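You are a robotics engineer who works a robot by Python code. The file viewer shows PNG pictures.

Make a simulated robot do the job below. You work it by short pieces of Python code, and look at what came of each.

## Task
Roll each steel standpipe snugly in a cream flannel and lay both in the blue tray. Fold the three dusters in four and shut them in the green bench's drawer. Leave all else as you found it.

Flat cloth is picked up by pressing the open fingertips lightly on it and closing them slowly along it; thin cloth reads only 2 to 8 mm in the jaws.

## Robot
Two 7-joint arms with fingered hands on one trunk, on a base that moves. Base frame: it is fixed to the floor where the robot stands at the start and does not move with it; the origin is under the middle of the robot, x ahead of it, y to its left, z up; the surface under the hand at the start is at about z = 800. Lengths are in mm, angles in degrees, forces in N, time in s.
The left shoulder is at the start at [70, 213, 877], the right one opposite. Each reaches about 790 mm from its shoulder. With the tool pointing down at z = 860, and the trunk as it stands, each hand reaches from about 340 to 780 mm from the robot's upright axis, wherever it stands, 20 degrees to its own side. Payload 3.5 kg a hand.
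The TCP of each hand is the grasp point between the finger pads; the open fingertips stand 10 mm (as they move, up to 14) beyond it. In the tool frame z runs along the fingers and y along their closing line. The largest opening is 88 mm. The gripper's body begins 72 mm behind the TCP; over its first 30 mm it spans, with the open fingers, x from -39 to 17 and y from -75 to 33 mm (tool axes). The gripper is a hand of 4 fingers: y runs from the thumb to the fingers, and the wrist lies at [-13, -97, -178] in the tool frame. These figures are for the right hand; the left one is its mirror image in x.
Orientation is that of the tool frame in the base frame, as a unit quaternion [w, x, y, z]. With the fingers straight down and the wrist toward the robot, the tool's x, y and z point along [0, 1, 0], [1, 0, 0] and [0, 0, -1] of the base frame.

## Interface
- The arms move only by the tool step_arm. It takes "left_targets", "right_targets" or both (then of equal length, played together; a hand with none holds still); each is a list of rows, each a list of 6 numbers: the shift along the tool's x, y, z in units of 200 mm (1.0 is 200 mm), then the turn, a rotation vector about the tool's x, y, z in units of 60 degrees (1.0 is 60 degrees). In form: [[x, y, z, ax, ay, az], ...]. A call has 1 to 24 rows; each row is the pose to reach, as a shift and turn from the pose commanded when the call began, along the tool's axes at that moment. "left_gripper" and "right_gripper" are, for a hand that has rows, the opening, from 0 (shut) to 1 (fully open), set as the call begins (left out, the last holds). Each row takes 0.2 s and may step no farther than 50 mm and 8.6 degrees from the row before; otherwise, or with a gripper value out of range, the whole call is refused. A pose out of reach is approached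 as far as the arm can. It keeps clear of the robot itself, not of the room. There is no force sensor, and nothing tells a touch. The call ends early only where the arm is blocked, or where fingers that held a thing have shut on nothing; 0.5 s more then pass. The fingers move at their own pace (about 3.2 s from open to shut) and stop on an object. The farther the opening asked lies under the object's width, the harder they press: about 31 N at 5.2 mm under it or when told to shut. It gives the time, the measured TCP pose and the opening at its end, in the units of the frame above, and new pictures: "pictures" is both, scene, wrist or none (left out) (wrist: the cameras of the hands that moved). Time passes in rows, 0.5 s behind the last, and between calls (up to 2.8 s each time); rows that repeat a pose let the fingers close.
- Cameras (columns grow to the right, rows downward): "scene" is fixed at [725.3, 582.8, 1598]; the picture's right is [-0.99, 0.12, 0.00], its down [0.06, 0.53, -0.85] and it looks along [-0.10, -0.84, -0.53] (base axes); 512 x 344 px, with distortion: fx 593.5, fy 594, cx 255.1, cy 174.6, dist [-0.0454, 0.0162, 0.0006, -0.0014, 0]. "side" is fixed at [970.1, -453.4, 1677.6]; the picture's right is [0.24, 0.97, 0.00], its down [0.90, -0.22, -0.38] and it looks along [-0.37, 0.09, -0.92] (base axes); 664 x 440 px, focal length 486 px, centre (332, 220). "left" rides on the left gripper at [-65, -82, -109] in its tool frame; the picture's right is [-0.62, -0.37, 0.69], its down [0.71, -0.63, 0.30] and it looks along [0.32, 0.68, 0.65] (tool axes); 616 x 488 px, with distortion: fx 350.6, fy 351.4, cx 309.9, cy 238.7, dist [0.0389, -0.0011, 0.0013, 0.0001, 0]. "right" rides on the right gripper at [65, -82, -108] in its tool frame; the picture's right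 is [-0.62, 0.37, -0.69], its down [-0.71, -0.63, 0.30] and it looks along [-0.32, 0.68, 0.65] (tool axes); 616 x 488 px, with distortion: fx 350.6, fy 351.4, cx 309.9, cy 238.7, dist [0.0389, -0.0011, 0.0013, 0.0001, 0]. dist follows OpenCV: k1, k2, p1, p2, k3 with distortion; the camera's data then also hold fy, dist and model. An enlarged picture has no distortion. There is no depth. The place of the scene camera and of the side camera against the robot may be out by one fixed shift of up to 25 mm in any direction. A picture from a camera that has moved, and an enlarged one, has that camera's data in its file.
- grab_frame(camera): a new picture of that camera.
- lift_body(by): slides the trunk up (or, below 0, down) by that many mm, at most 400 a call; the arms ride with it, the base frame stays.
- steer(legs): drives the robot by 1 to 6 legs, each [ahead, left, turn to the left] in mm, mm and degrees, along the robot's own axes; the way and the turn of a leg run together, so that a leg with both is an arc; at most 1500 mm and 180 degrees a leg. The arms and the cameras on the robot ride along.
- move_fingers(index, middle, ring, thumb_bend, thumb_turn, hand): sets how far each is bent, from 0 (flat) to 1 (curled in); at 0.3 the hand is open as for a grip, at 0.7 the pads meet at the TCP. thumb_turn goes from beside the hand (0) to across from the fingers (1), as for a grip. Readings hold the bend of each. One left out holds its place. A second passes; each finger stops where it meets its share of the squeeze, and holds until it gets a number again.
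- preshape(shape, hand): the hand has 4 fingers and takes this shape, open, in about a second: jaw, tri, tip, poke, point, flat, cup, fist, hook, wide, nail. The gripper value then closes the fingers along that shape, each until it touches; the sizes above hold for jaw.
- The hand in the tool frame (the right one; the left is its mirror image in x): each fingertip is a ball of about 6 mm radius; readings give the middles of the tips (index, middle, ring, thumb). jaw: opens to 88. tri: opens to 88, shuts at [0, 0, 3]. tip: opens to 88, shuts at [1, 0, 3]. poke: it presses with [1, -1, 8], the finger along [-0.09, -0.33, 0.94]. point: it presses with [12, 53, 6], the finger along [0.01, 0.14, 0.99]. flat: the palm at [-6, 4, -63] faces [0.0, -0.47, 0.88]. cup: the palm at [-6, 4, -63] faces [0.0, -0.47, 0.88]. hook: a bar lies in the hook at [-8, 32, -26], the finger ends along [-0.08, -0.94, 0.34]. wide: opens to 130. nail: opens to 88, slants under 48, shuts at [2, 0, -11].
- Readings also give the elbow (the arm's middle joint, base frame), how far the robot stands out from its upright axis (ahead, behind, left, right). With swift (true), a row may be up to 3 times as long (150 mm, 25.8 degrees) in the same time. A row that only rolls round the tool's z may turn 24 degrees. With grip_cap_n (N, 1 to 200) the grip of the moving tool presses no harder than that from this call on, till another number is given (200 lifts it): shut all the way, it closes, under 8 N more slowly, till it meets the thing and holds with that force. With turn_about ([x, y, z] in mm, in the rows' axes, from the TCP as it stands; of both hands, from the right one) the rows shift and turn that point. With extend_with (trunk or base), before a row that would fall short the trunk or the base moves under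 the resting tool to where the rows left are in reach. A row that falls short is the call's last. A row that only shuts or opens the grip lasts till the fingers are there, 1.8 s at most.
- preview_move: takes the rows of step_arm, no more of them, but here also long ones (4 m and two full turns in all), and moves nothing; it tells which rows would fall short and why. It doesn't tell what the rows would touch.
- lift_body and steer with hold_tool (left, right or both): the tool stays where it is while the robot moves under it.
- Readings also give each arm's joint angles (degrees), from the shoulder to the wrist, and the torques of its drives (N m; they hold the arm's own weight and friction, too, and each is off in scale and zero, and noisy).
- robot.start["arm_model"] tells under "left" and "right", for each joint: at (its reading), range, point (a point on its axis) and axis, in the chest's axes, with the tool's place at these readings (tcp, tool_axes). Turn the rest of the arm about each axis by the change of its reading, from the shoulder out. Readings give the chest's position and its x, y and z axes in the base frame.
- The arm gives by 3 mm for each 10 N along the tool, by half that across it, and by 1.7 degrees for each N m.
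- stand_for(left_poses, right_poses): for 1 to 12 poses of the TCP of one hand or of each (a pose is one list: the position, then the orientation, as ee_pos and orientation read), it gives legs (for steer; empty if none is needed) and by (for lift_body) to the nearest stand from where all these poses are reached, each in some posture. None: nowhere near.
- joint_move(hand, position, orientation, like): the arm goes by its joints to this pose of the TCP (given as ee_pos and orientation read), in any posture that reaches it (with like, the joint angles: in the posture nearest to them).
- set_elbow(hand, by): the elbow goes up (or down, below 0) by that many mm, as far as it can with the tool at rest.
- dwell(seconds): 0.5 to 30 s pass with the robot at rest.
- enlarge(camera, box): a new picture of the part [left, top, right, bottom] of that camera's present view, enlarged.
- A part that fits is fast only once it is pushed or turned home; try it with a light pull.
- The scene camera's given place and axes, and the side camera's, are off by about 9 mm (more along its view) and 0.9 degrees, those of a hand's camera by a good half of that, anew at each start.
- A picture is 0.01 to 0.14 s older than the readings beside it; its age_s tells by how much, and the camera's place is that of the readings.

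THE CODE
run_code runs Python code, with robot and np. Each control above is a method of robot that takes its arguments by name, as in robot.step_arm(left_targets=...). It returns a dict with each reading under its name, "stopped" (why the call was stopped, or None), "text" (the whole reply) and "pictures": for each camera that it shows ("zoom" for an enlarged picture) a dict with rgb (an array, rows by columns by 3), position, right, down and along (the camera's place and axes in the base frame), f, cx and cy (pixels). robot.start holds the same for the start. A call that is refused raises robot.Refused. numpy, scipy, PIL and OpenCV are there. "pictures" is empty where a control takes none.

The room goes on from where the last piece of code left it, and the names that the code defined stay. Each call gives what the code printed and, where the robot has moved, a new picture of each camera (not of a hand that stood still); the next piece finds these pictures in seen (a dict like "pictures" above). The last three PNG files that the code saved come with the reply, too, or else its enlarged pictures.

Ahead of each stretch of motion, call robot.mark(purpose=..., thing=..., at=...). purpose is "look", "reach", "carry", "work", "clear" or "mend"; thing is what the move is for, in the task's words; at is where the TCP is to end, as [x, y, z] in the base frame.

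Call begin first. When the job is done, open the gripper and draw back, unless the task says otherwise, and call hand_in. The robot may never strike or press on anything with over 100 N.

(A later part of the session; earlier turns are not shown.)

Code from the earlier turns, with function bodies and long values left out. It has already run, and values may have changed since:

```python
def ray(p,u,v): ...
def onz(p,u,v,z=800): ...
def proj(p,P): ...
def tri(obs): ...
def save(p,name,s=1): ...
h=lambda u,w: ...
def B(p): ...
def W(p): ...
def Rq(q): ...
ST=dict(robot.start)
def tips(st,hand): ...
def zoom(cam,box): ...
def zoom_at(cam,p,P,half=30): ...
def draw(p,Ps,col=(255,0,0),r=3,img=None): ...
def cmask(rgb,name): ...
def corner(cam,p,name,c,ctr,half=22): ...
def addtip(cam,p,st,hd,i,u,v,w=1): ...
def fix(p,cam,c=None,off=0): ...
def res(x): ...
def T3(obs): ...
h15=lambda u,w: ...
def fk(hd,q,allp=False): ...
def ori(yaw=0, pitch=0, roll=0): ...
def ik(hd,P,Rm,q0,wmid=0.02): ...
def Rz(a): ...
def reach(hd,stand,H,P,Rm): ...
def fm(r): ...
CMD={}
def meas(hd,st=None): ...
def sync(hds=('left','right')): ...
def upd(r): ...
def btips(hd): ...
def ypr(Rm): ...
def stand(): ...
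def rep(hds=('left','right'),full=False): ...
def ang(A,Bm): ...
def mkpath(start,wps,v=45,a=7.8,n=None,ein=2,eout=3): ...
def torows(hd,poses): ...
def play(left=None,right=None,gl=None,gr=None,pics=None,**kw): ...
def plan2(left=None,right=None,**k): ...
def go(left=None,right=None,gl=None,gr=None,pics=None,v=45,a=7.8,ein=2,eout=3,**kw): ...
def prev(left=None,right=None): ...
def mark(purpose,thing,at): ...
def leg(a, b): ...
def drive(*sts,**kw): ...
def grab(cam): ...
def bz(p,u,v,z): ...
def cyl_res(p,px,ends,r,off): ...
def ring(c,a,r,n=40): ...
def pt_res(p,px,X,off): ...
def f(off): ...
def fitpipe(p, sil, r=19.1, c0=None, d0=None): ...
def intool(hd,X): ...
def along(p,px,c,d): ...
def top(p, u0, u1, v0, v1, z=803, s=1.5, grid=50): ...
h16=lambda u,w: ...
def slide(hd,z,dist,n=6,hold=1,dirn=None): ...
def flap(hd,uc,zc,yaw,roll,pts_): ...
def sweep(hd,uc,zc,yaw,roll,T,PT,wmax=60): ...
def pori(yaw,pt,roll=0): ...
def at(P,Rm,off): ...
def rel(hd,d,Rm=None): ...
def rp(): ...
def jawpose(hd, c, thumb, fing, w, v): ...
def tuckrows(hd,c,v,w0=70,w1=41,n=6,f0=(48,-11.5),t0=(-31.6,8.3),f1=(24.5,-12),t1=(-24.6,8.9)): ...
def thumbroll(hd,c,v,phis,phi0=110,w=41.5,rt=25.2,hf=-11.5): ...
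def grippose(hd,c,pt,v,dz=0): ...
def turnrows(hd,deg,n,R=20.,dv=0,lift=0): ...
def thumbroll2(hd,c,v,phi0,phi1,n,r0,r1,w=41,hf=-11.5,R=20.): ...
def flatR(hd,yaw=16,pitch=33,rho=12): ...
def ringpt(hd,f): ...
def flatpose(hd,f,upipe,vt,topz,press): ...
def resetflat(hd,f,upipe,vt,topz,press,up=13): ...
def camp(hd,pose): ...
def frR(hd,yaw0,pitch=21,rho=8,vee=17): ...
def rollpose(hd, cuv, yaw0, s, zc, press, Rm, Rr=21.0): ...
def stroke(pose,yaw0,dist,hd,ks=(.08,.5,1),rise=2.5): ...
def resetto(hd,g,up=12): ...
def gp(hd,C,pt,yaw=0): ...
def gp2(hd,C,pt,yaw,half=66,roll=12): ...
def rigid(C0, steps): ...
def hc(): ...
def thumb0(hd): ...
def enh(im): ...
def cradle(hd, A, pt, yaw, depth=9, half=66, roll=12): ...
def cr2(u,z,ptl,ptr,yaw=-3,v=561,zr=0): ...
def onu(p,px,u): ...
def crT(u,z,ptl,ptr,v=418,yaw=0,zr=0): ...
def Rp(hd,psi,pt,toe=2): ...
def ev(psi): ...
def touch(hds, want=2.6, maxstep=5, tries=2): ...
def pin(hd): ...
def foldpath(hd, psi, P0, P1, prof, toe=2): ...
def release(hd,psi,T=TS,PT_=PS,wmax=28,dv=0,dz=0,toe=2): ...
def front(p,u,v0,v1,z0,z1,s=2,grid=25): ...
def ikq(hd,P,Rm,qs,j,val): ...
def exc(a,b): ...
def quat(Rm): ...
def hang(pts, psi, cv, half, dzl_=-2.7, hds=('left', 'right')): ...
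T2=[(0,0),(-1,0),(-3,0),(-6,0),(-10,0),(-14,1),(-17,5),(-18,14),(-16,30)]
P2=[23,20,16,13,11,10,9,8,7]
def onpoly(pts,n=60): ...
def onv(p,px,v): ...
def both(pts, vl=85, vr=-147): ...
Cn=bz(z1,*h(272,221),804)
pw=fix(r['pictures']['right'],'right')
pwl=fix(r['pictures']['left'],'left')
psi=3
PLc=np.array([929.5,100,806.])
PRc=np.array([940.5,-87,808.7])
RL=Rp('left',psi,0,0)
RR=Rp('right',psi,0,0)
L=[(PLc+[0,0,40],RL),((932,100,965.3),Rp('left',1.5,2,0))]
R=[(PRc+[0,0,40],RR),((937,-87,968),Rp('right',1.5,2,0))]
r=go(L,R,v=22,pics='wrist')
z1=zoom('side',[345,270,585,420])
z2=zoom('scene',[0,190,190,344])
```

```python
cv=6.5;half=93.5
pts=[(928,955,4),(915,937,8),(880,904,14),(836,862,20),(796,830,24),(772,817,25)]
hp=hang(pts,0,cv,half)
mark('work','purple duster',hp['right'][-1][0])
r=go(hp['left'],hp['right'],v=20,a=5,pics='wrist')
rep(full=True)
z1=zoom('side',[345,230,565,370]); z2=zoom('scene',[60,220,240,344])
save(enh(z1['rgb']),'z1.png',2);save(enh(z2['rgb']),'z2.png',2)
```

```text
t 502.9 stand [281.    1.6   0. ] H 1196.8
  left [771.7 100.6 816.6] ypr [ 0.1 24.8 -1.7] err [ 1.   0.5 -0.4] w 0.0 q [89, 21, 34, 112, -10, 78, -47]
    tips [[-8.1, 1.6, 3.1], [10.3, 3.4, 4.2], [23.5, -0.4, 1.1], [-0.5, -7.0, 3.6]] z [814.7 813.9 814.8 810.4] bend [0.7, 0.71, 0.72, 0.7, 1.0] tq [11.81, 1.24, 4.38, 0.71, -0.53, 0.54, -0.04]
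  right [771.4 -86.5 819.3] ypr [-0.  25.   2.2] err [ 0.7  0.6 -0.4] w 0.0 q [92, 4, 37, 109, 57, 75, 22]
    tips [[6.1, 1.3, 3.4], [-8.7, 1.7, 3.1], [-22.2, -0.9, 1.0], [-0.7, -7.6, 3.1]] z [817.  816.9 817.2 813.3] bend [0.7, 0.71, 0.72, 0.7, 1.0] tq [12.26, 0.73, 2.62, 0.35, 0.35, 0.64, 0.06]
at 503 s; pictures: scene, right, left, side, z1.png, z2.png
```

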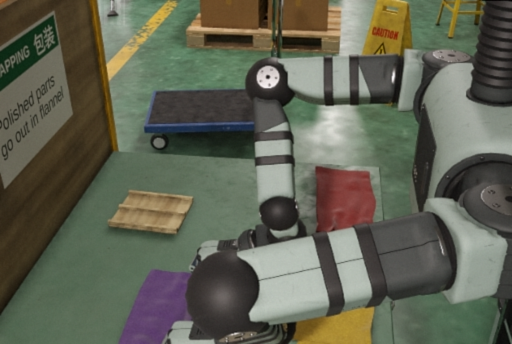

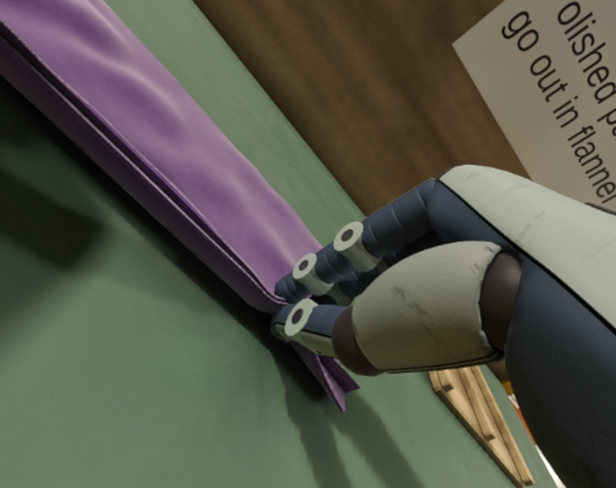

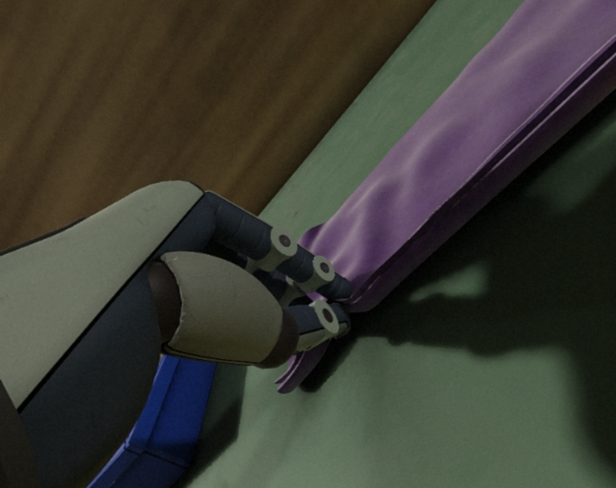

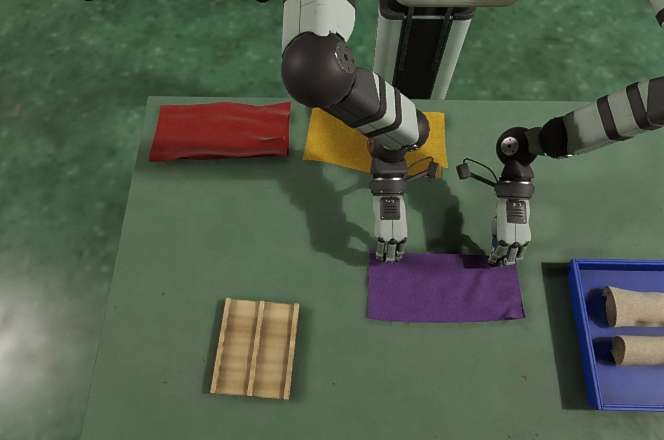

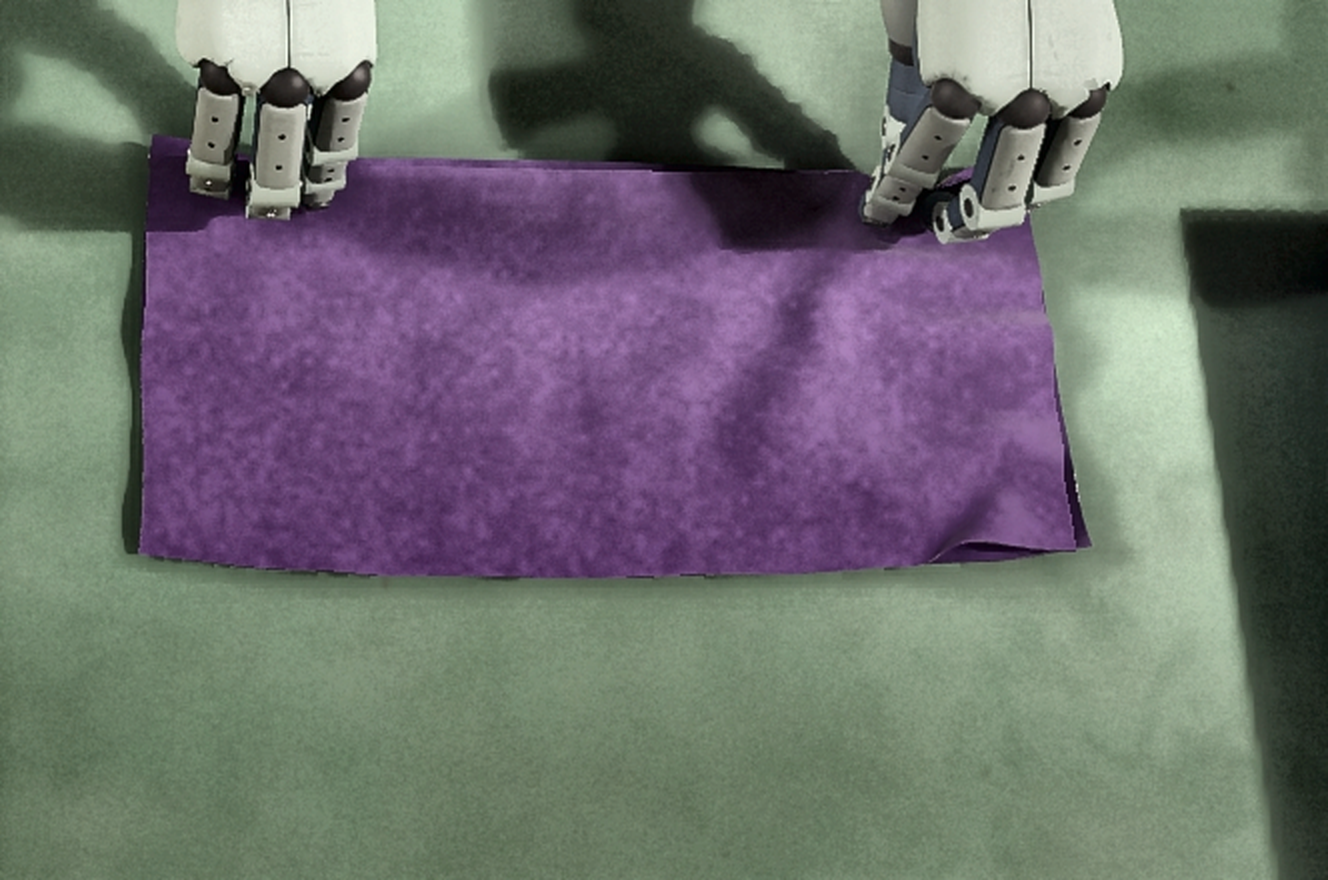

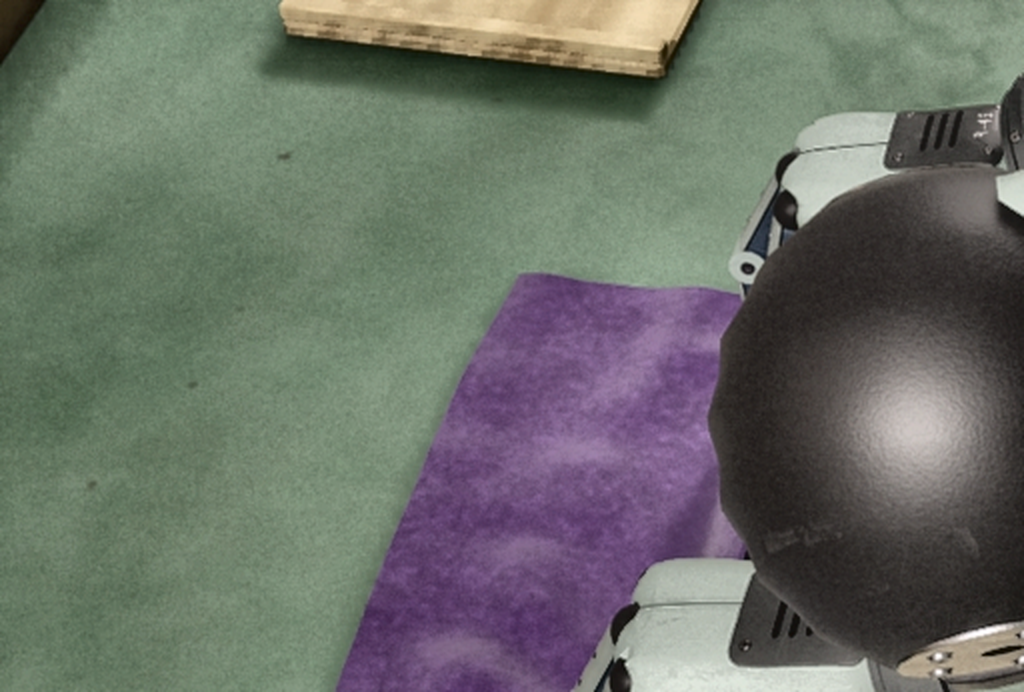

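```python
mark('clear','purple duster',CMD['left'][0]+[-25,0,30])
Ll=release('left',0,T2,P2,wmax=26,toe=0);Rr_=release('right',0,T2,P2,wmax=26,toe=0)
print([np.round(p).tolist() for p,_ in Ll])
play(Ll,Rr_,gl=26,gr=26)
rep()
RL=Rp('left',-90,0,0)
mark('reach','purple duster',(824,10,885))
r=go(left=[((775,80,885),Rp('left',-30,4,0)),((824,10,885),RL)],right=[((745,-125,895),Rp('right',0,8,2)),((740,-225,935),Rp('right',0,10,2))],gl=44,v=35,pics='wrist')
rep()
z1=zoom('side',[345,230,565,370]); z2=zoom('scene',[60,220,240,344])
save(enh(z1['rgb']),'z1.png',2);save(enh(z2['rgb']),'z2.png',2)
```

```text
[[768.0, 100.0, 816.0], [765.0, 100.0, 816.0], [760.0, 100.0, 816.0], [754.0, 100.0, 816.0], [748.0, 100.0, 816.0], [744.0, 100.0, 817.0], [741.0, 100.0, 822.0], [740.0, 100.0, 831.0], [742.0, 100.0, 847.0]]
t 505.4 stand [281.    1.6   0. ] H 1197.1
  left [742.6 100.3 846.3] ypr [ 0.   7.1 -2.3] err [ 0.4  0.2 -1.2] w 27.4 q [51, 36, 110, 117, 70, 70, -37]
  right [742.4 -86.5 849.7] ypr [0.2 7.1 2.3] err [ 0.2  0.6 -0.5] w 26.4 q [108, 6, 36, 119, 45, 49, 17]
t 509.5 stand [281.    1.5   0. ] H 1197.3
  left [824.8  10.  883.7] ypr [-90.   0.  -2.] err [ 0.8  0.  -1.3] w 43.1 q [80, 14, 95, 56, 63, -20, -136]
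  right [ 740.8 -223.9  934.3] ypr [ 1.9 10.   1.7] err [ 0.8  1.1 -0.7] w 26.4 q [133, 42, 17, 134, 17, 45, -30]
at 509 s; pictures: scene, right, left, side, z1.png, z2.png
```

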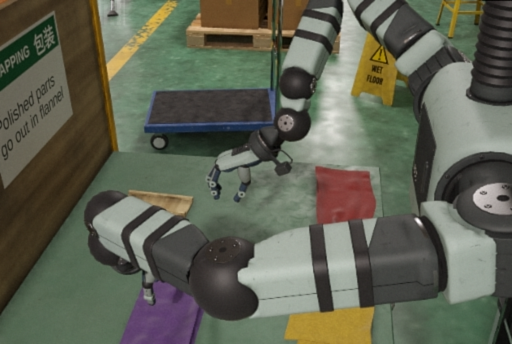

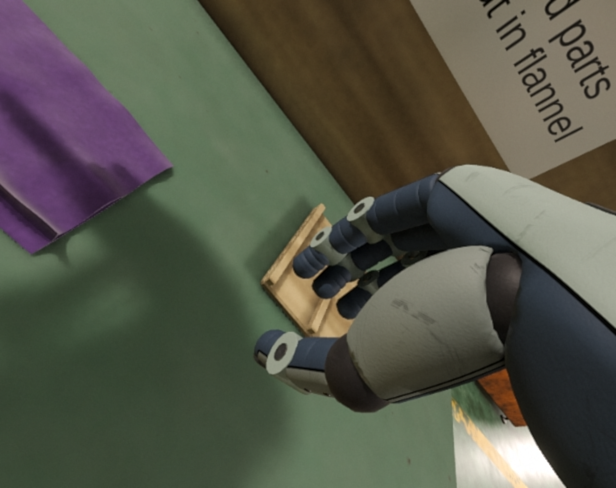

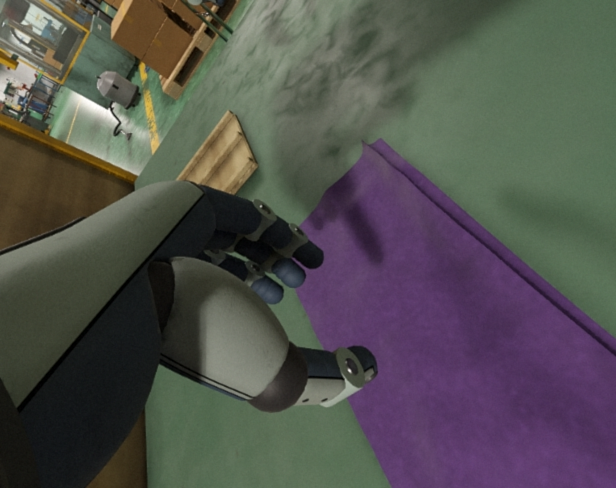

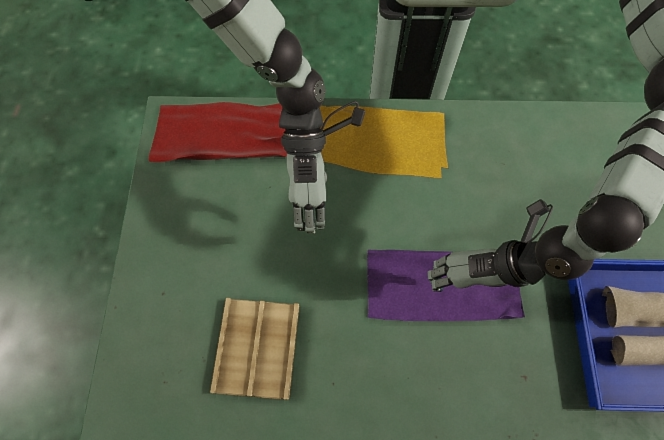

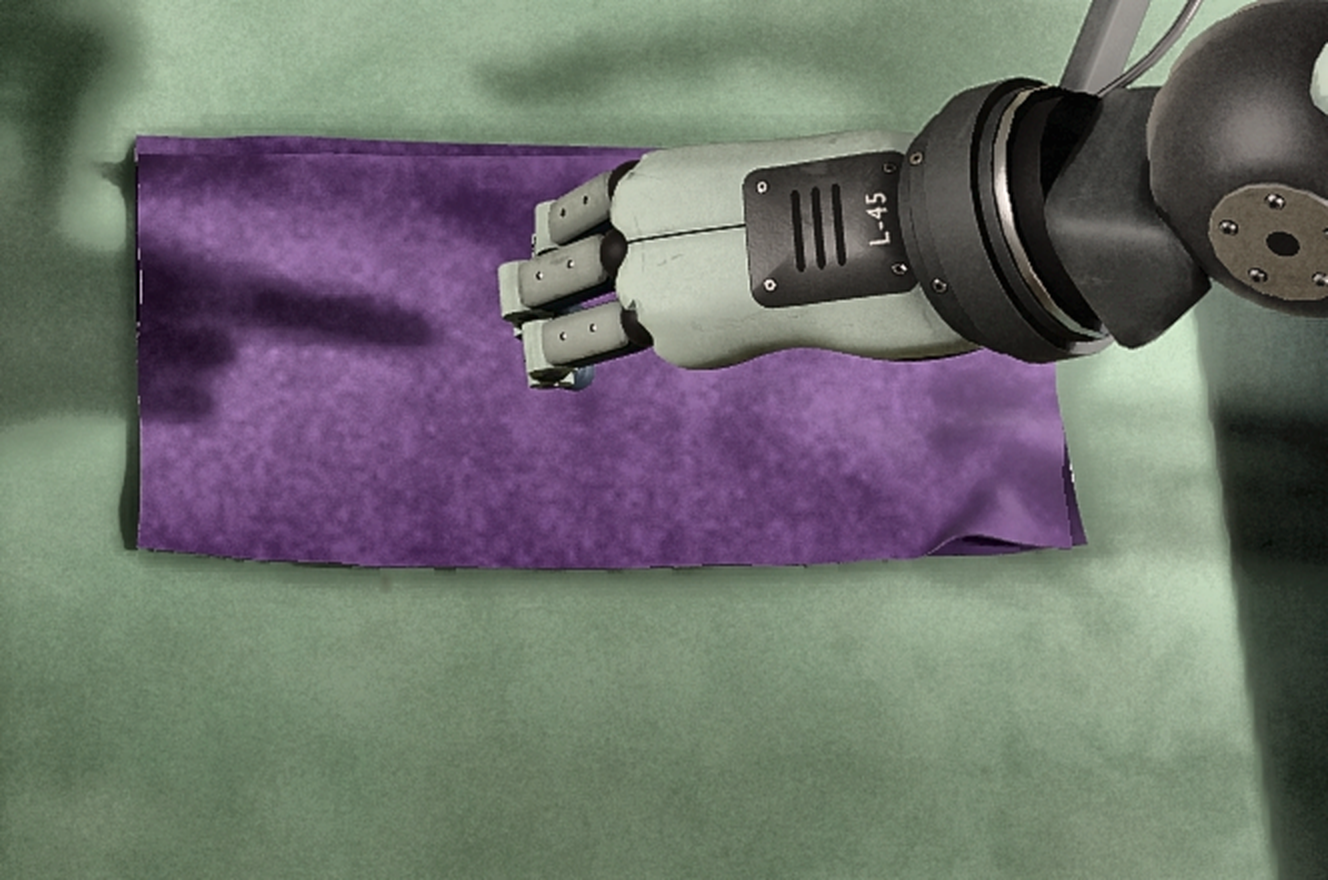

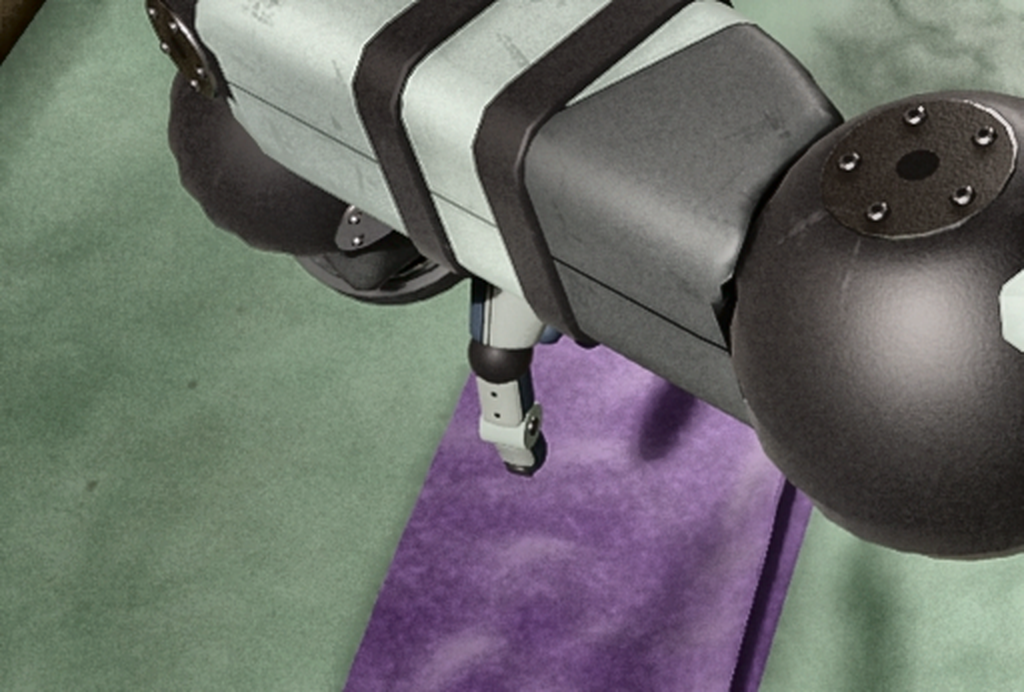

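```python
cs=[bz(z1,*h(*p),805) for p in [(136,136),(139,548),(1080,545),(1058,365),(600,570),(600,148),(138,340)]];print(cs)
pw=fix(r['pictures']['left'],'left')
print([bz(pw,*p,801.5) for p in [(381,138),(300,225),(335,182),(612,332),(500,238),(355,415),(388,485)]])
im=enh(z1['rgb']);im=draw(z1,tips(ST,'left')+[0,0,0],img=im,r=10);save(im,'z1.png',2)
im=enh(z2['rgb']);im=draw(z2,tips(ST,'left')+[0,0,0],img=im,r=10);save(im,'z2.png',2)
print(btips('left'))
```

```text
[array([ 754.2, -128. ,  805. ]), array([ 883.4, -128.7,  805. ]), array([878.2, 151.2, 805. ]), array([823.4, 151.9, 805. ]), array([887.8,   7.9, 805. ]), array([755.9,  17.5, 805. ]), array([ 819.9, -128.2,  805. ])]
[array([ 752.9, -124.6,  801.5]), array([ 851.4, -128.4,  801.5]), array([ 803.2, -131.2,  801.5]), array([753.7,  62.3, 801.5]), array([753.1,   0.9, 801.5]), array([883.7,  24. , 801.5]), array([883.6,  61.1, 801.5])]
[[820.1 -17.3 881.1]
 [833.8 -17.6 880.9]
 [847.7 -18.3 882.9]
 [824.1  37.5 881.2]]
at 509 s; pictures: z1.png, z2.png
```

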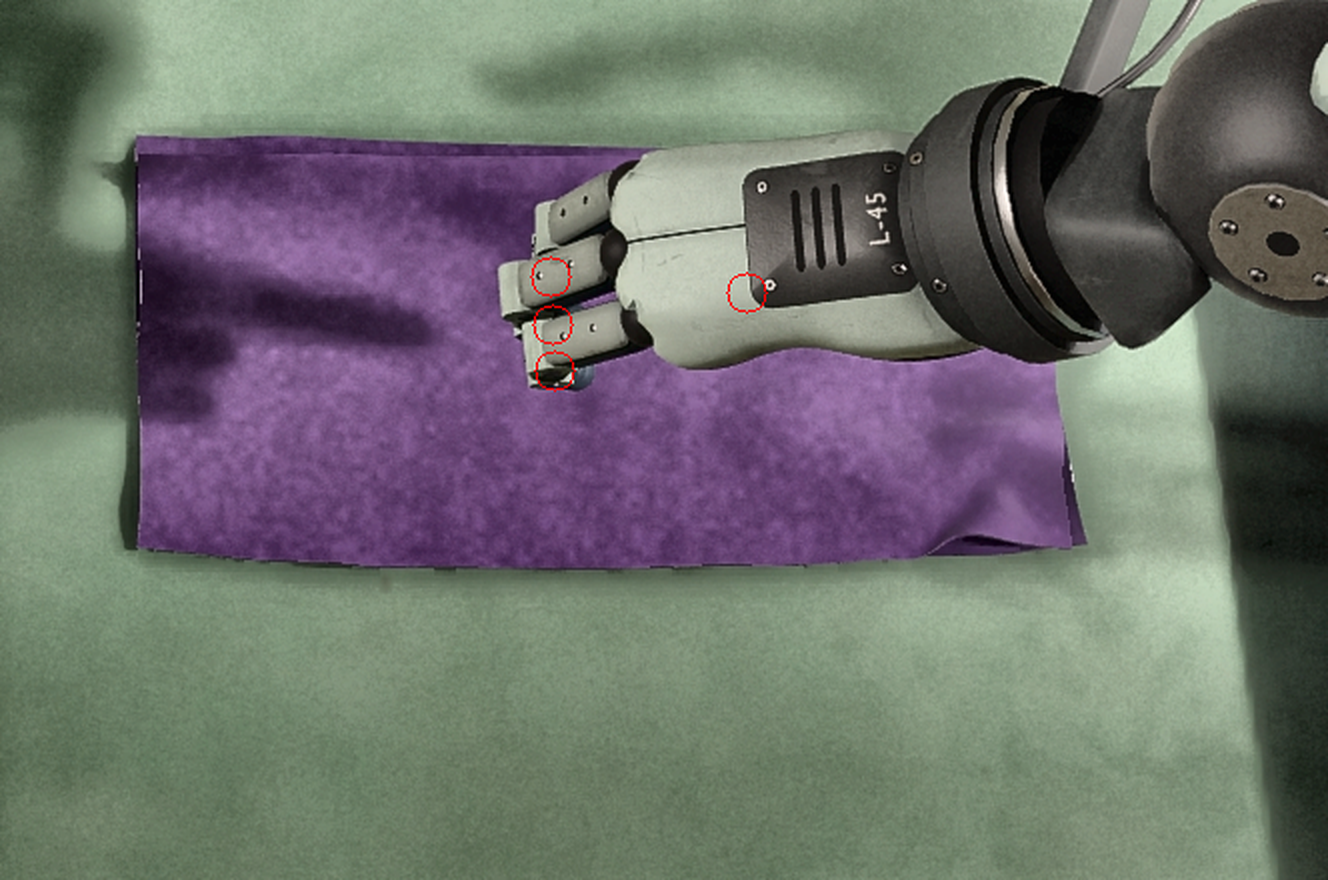

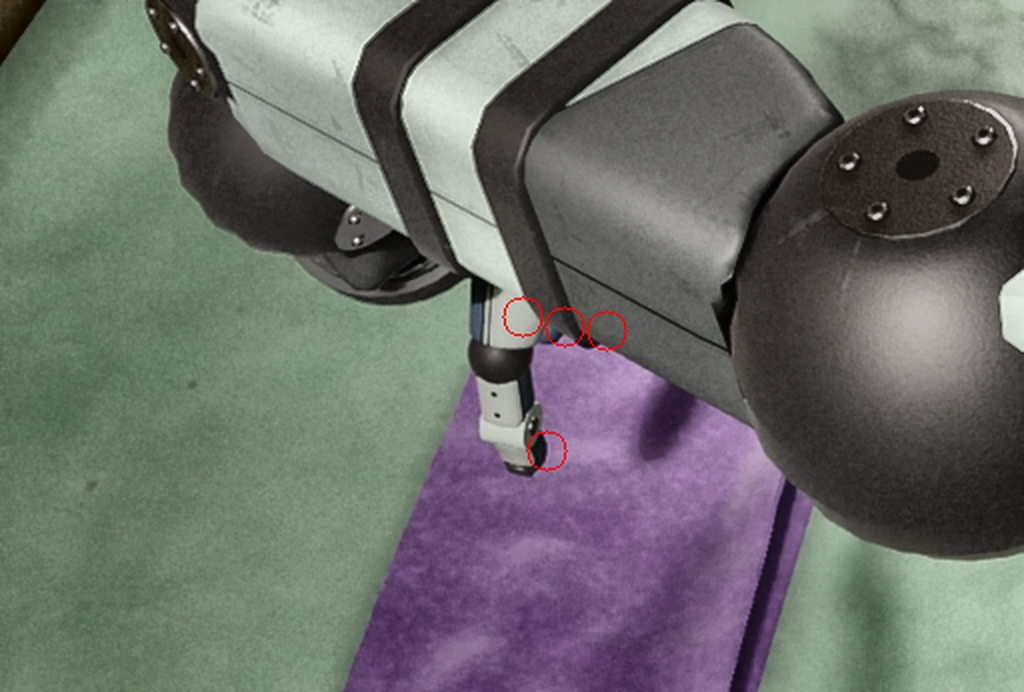

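```python
P2f=np.array([819.5,7.5,806.8])
mark('reach','purple duster',P2f)
go(left=[(P2f,RL)],v=25,eout=4)
rep(('left',),True)
e=(meas('left')[0]-CMD['left'][0])[2]
if 1.8<e<5.5:
    play(left=[CMD['left']],gl=0)
    rep(('left',),True)
    mark('work','purple duster',P2f+[0,0,60])
    r=go(left=[(P2f+[0,0,60],RL)],v=18,pics='wrist')
    rep(('left',),True)
z1=zoom('side',[345,230,565,370]); z2=zoom('scene',[60,220,240,344])
save(enh(z1['rgb']),'z1.png',2);save(enh(z2['rgb']),'z2.png',2)
```

```text
t 511.2 stand [281.    1.6   0. ] H 1196.5
  left [820.1   7.3 808.4] ypr [-90.    0.1  -1.8] err [ 0.6 -0.2  1.6] w 43.7 q [73, 10, 91, 45, 56, -21, -143]
    tips [[-4.6, 27.3, 2.8], [9.3, 27.2, 4.2], [22.9, 28.3, 0.0], [-0.2, -28.8, 1.8]] z [805.8 804.  807.7 806.5] bend [0.5, 0.51, 0.51, 0.5, 1.0] tq [13.91, -1.35, 2.95, 0.39, -0.17, -0.1, -0.04]
at 511 s; pictures: scene, left, side, z1.png, z2.png
```

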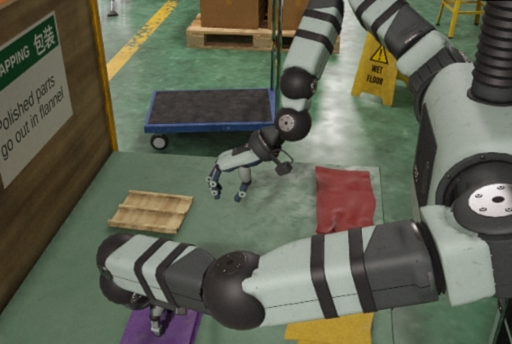

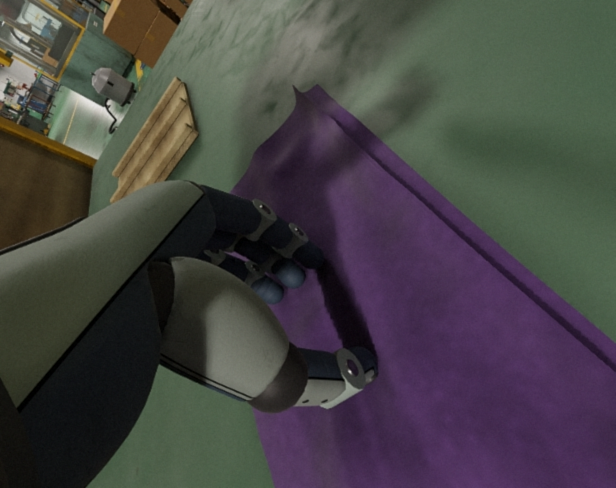

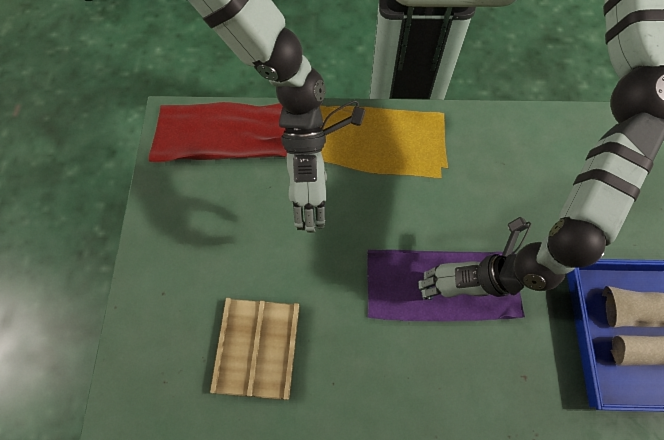

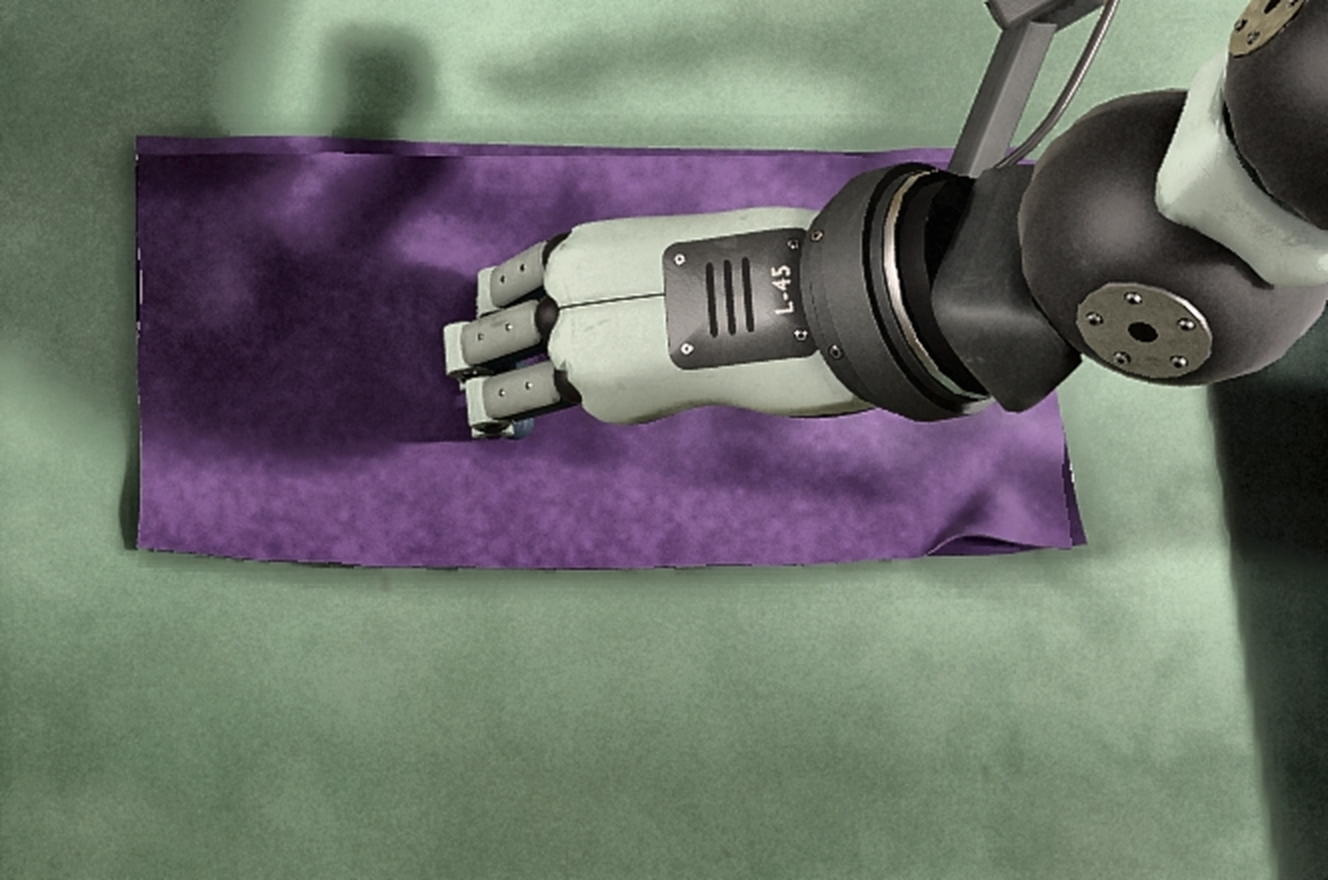

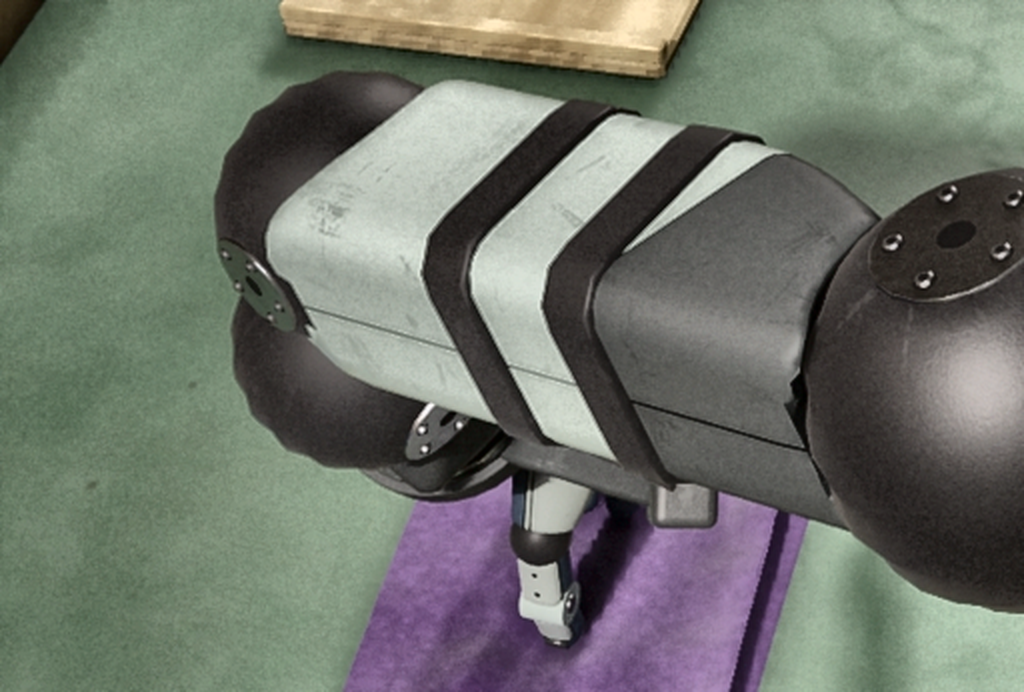

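```python
P2f=np.array([819.5,7.5,805.5])
play(left=[(P2f,RL)])
rep(('left',),True)
play(left=[CMD['left']],gl=0)
rep(('left',),True)
mark('work','purple duster',P2f+[0,0,65])
r=go(left=[(P2f+[0,0,65],RL)],v=18,pics='wrist')
rep(('left',),True)
z1=zoom('side',[345,230,565,370]); z2=zoom('scene',[60,220,240,344])
save(enh(z1['rgb']),'z1.png',2);save(enh(z2['rgb']),'z2.png',2)
```

```text
t 511.8 stand [281.    1.6   0. ] H 1196.4
  left [820.2   6.6 808.9] ypr [-90.    0.   -1.8] err [ 0.7 -0.9  3.4] w 44.6 q [73, 10, 90, 45, 56, -21, -143]
    tips [[-5.5, 28.3, 2.5], [9.3, 27.2, 4.2], [22.9, 28.3, 0.0], [0.0, -29.6, 3.0]] z [806.6 804.4 808.2 805.9] bend [0.5, 0.51, 0.51, 0.47, 1.0] tq [12.18, -0.89, 1.96, -0.08, -0.15, 0.55, -0.05]
t 514.7 stand [281.    1.6   0. ] H 1196.3
  left [821.2   7.2 808.6] ypr [-90.    0.   -1.8] err [ 1.7 -0.3  3.1] w 0.0 q [73, 9, 90, 45, 56, -21, -143]
    tips [[-5.2, 1.4, 3.0], [8.0, -0.2, 2.9], [23.6, -1.1, 1.1], [0.5, -12.9, 3.2]] z [805.8 805.4 806.7 805.4] bend [0.71, 0.72, 0.72, 0.66, 1.0] tq [11.72, -1.46, 1.78, 0.23, 0.09, 0.24, -0.06]
t 516.7 stand [281.    1.6   0. ] H 1196.6
  left [819.9   7.6 869.6] ypr [-89.9   0.   -2. ] err [ 0.4  0.1 -0.9] w 0.0 q [78, 14, 94, 57, 61, -19, -136]
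    tips [[-5.2, 1.4, 3.0], [8.3, 0.0, 2.9], [23.6, -1.1, 1.1], [0.5, -12.9, 3.2]] z [866.8 866.4 867.7 866.4] bend [0.71, 0.72, 0.72, 0.66, 1.0] tq [16.06, 0.26, 6.5, 1.13, -0.58, -0.34, 0.09]
at 517 s; pictures: scene, left, side, z1.png, z2.png
```

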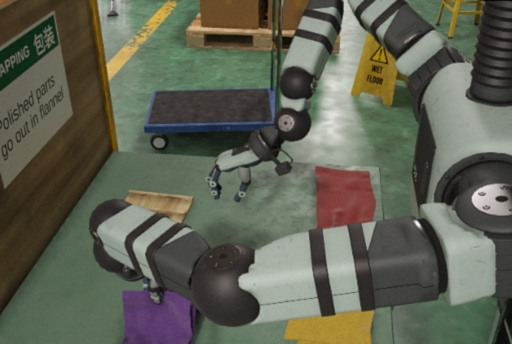

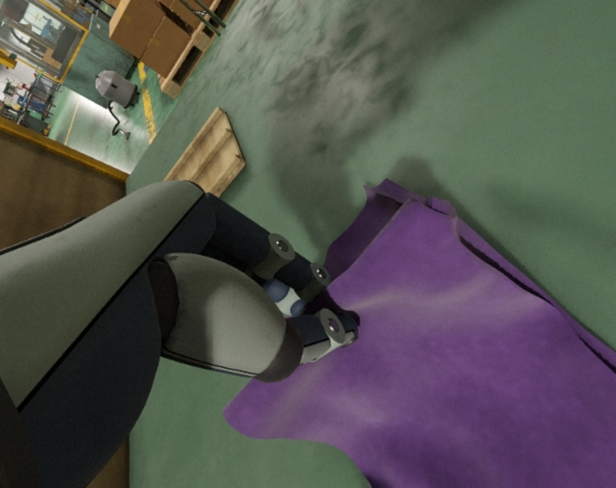

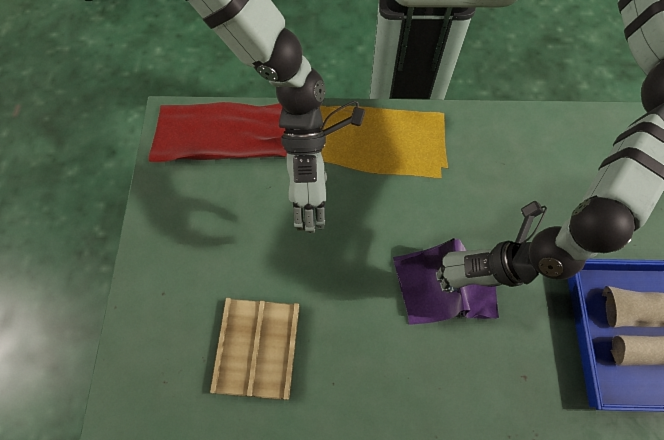

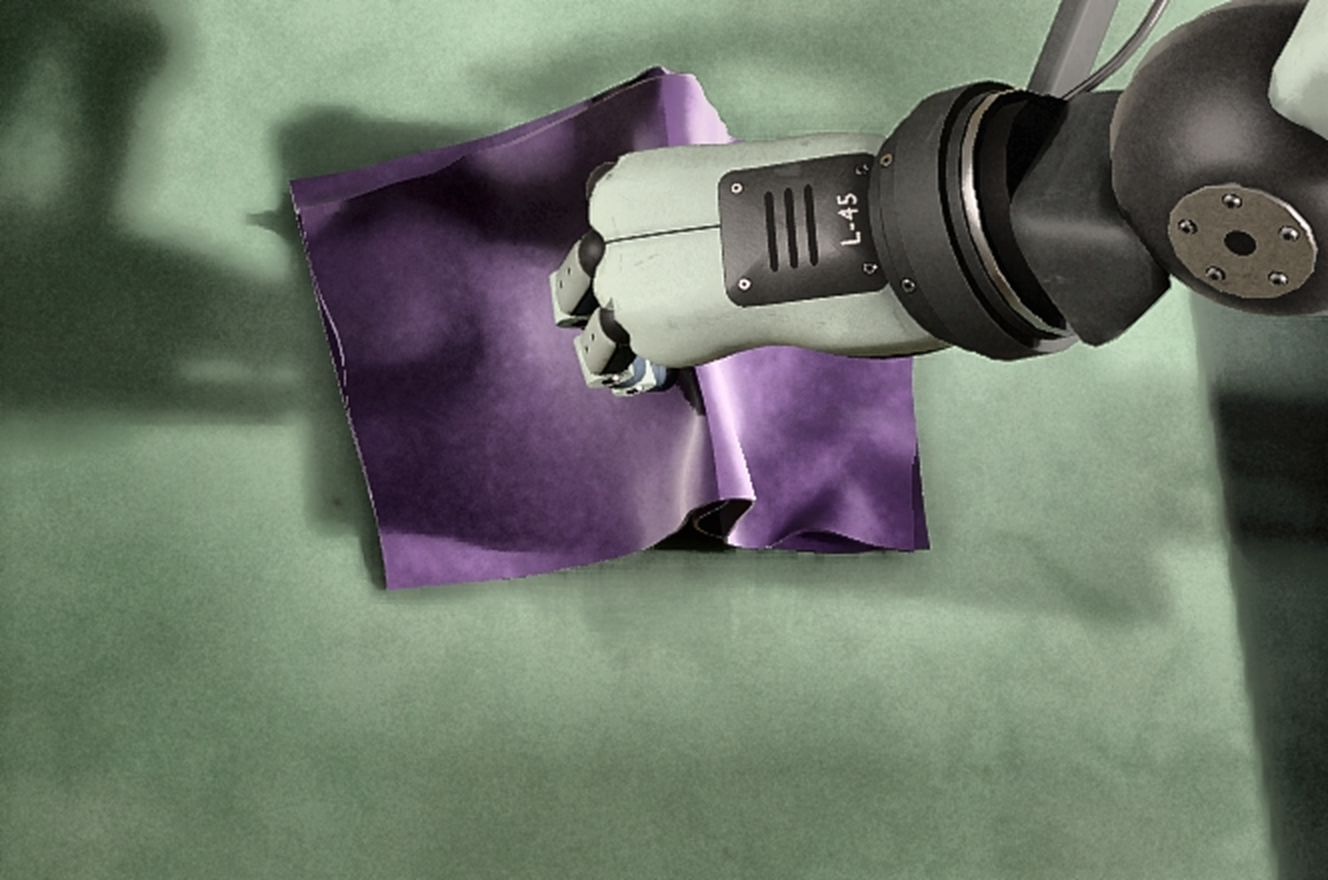

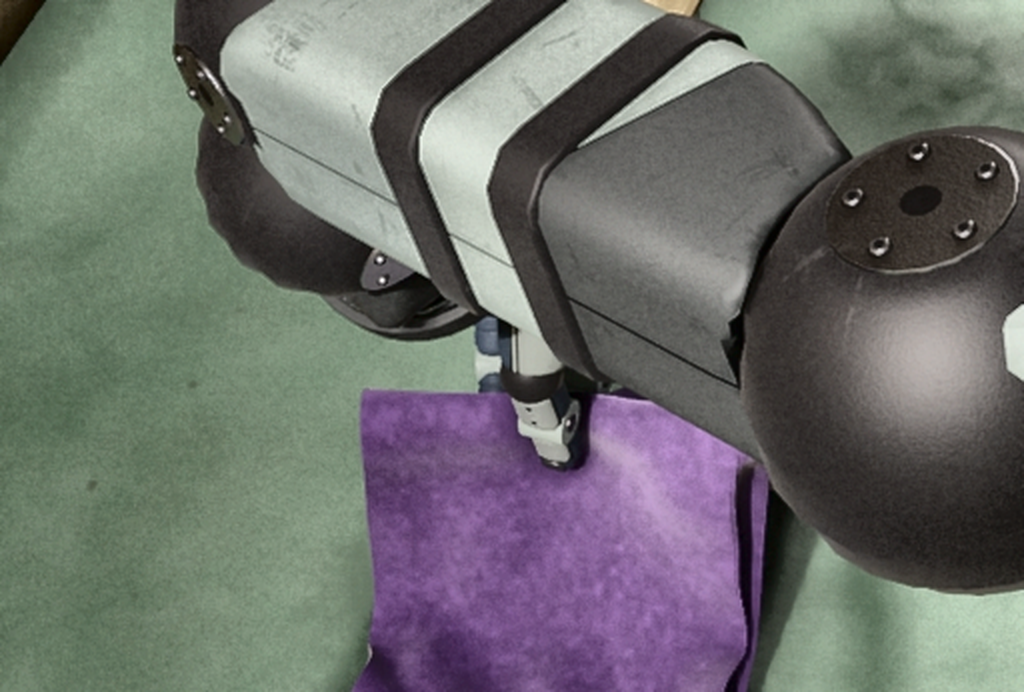

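```python
mark('work','purple duster',(812,7.5,985))
r=go(left=[((812,7.5,985),RL)],v=24,pics='wrist')
rep(('left',),True)
z1=zoom('side',[385,200,565,350]); z2=zoom('scene',[80,220,240,344])
save(enh(z1['rgb']),'z1.png',2);save(enh(z2['rgb']),'z2.png',2)
pr=grab('right');save(enh(pr['rgb']),'w.png',1.5)
```

```text
t 518.5 stand [281.    1.6   0. ] H 1197.2
  left [811.9   7.2 984. ] ypr [-89.8   0.1  -1.9] err [-0.1 -0.3 -1. ] w 0.0 q [88, 18, 101, 67, 71, -20, -127]
    tips [[-5.2, 1.4, 3.0], [8.3, 0.0, 2.9], [23.6, -1.1, 1.1], [0.5, -12.9, 3.2]] z [981.2 980.8 982.1 980.8] bend [0.71, 0.72, 0.72, 0.66, 1.0] tq [16.28, -0.72, 6.71, 0.47, -0.67, -0.5, 0.07]
at 521 s; pictures: scene, left, side, z1.png, z2.png, w.png
```

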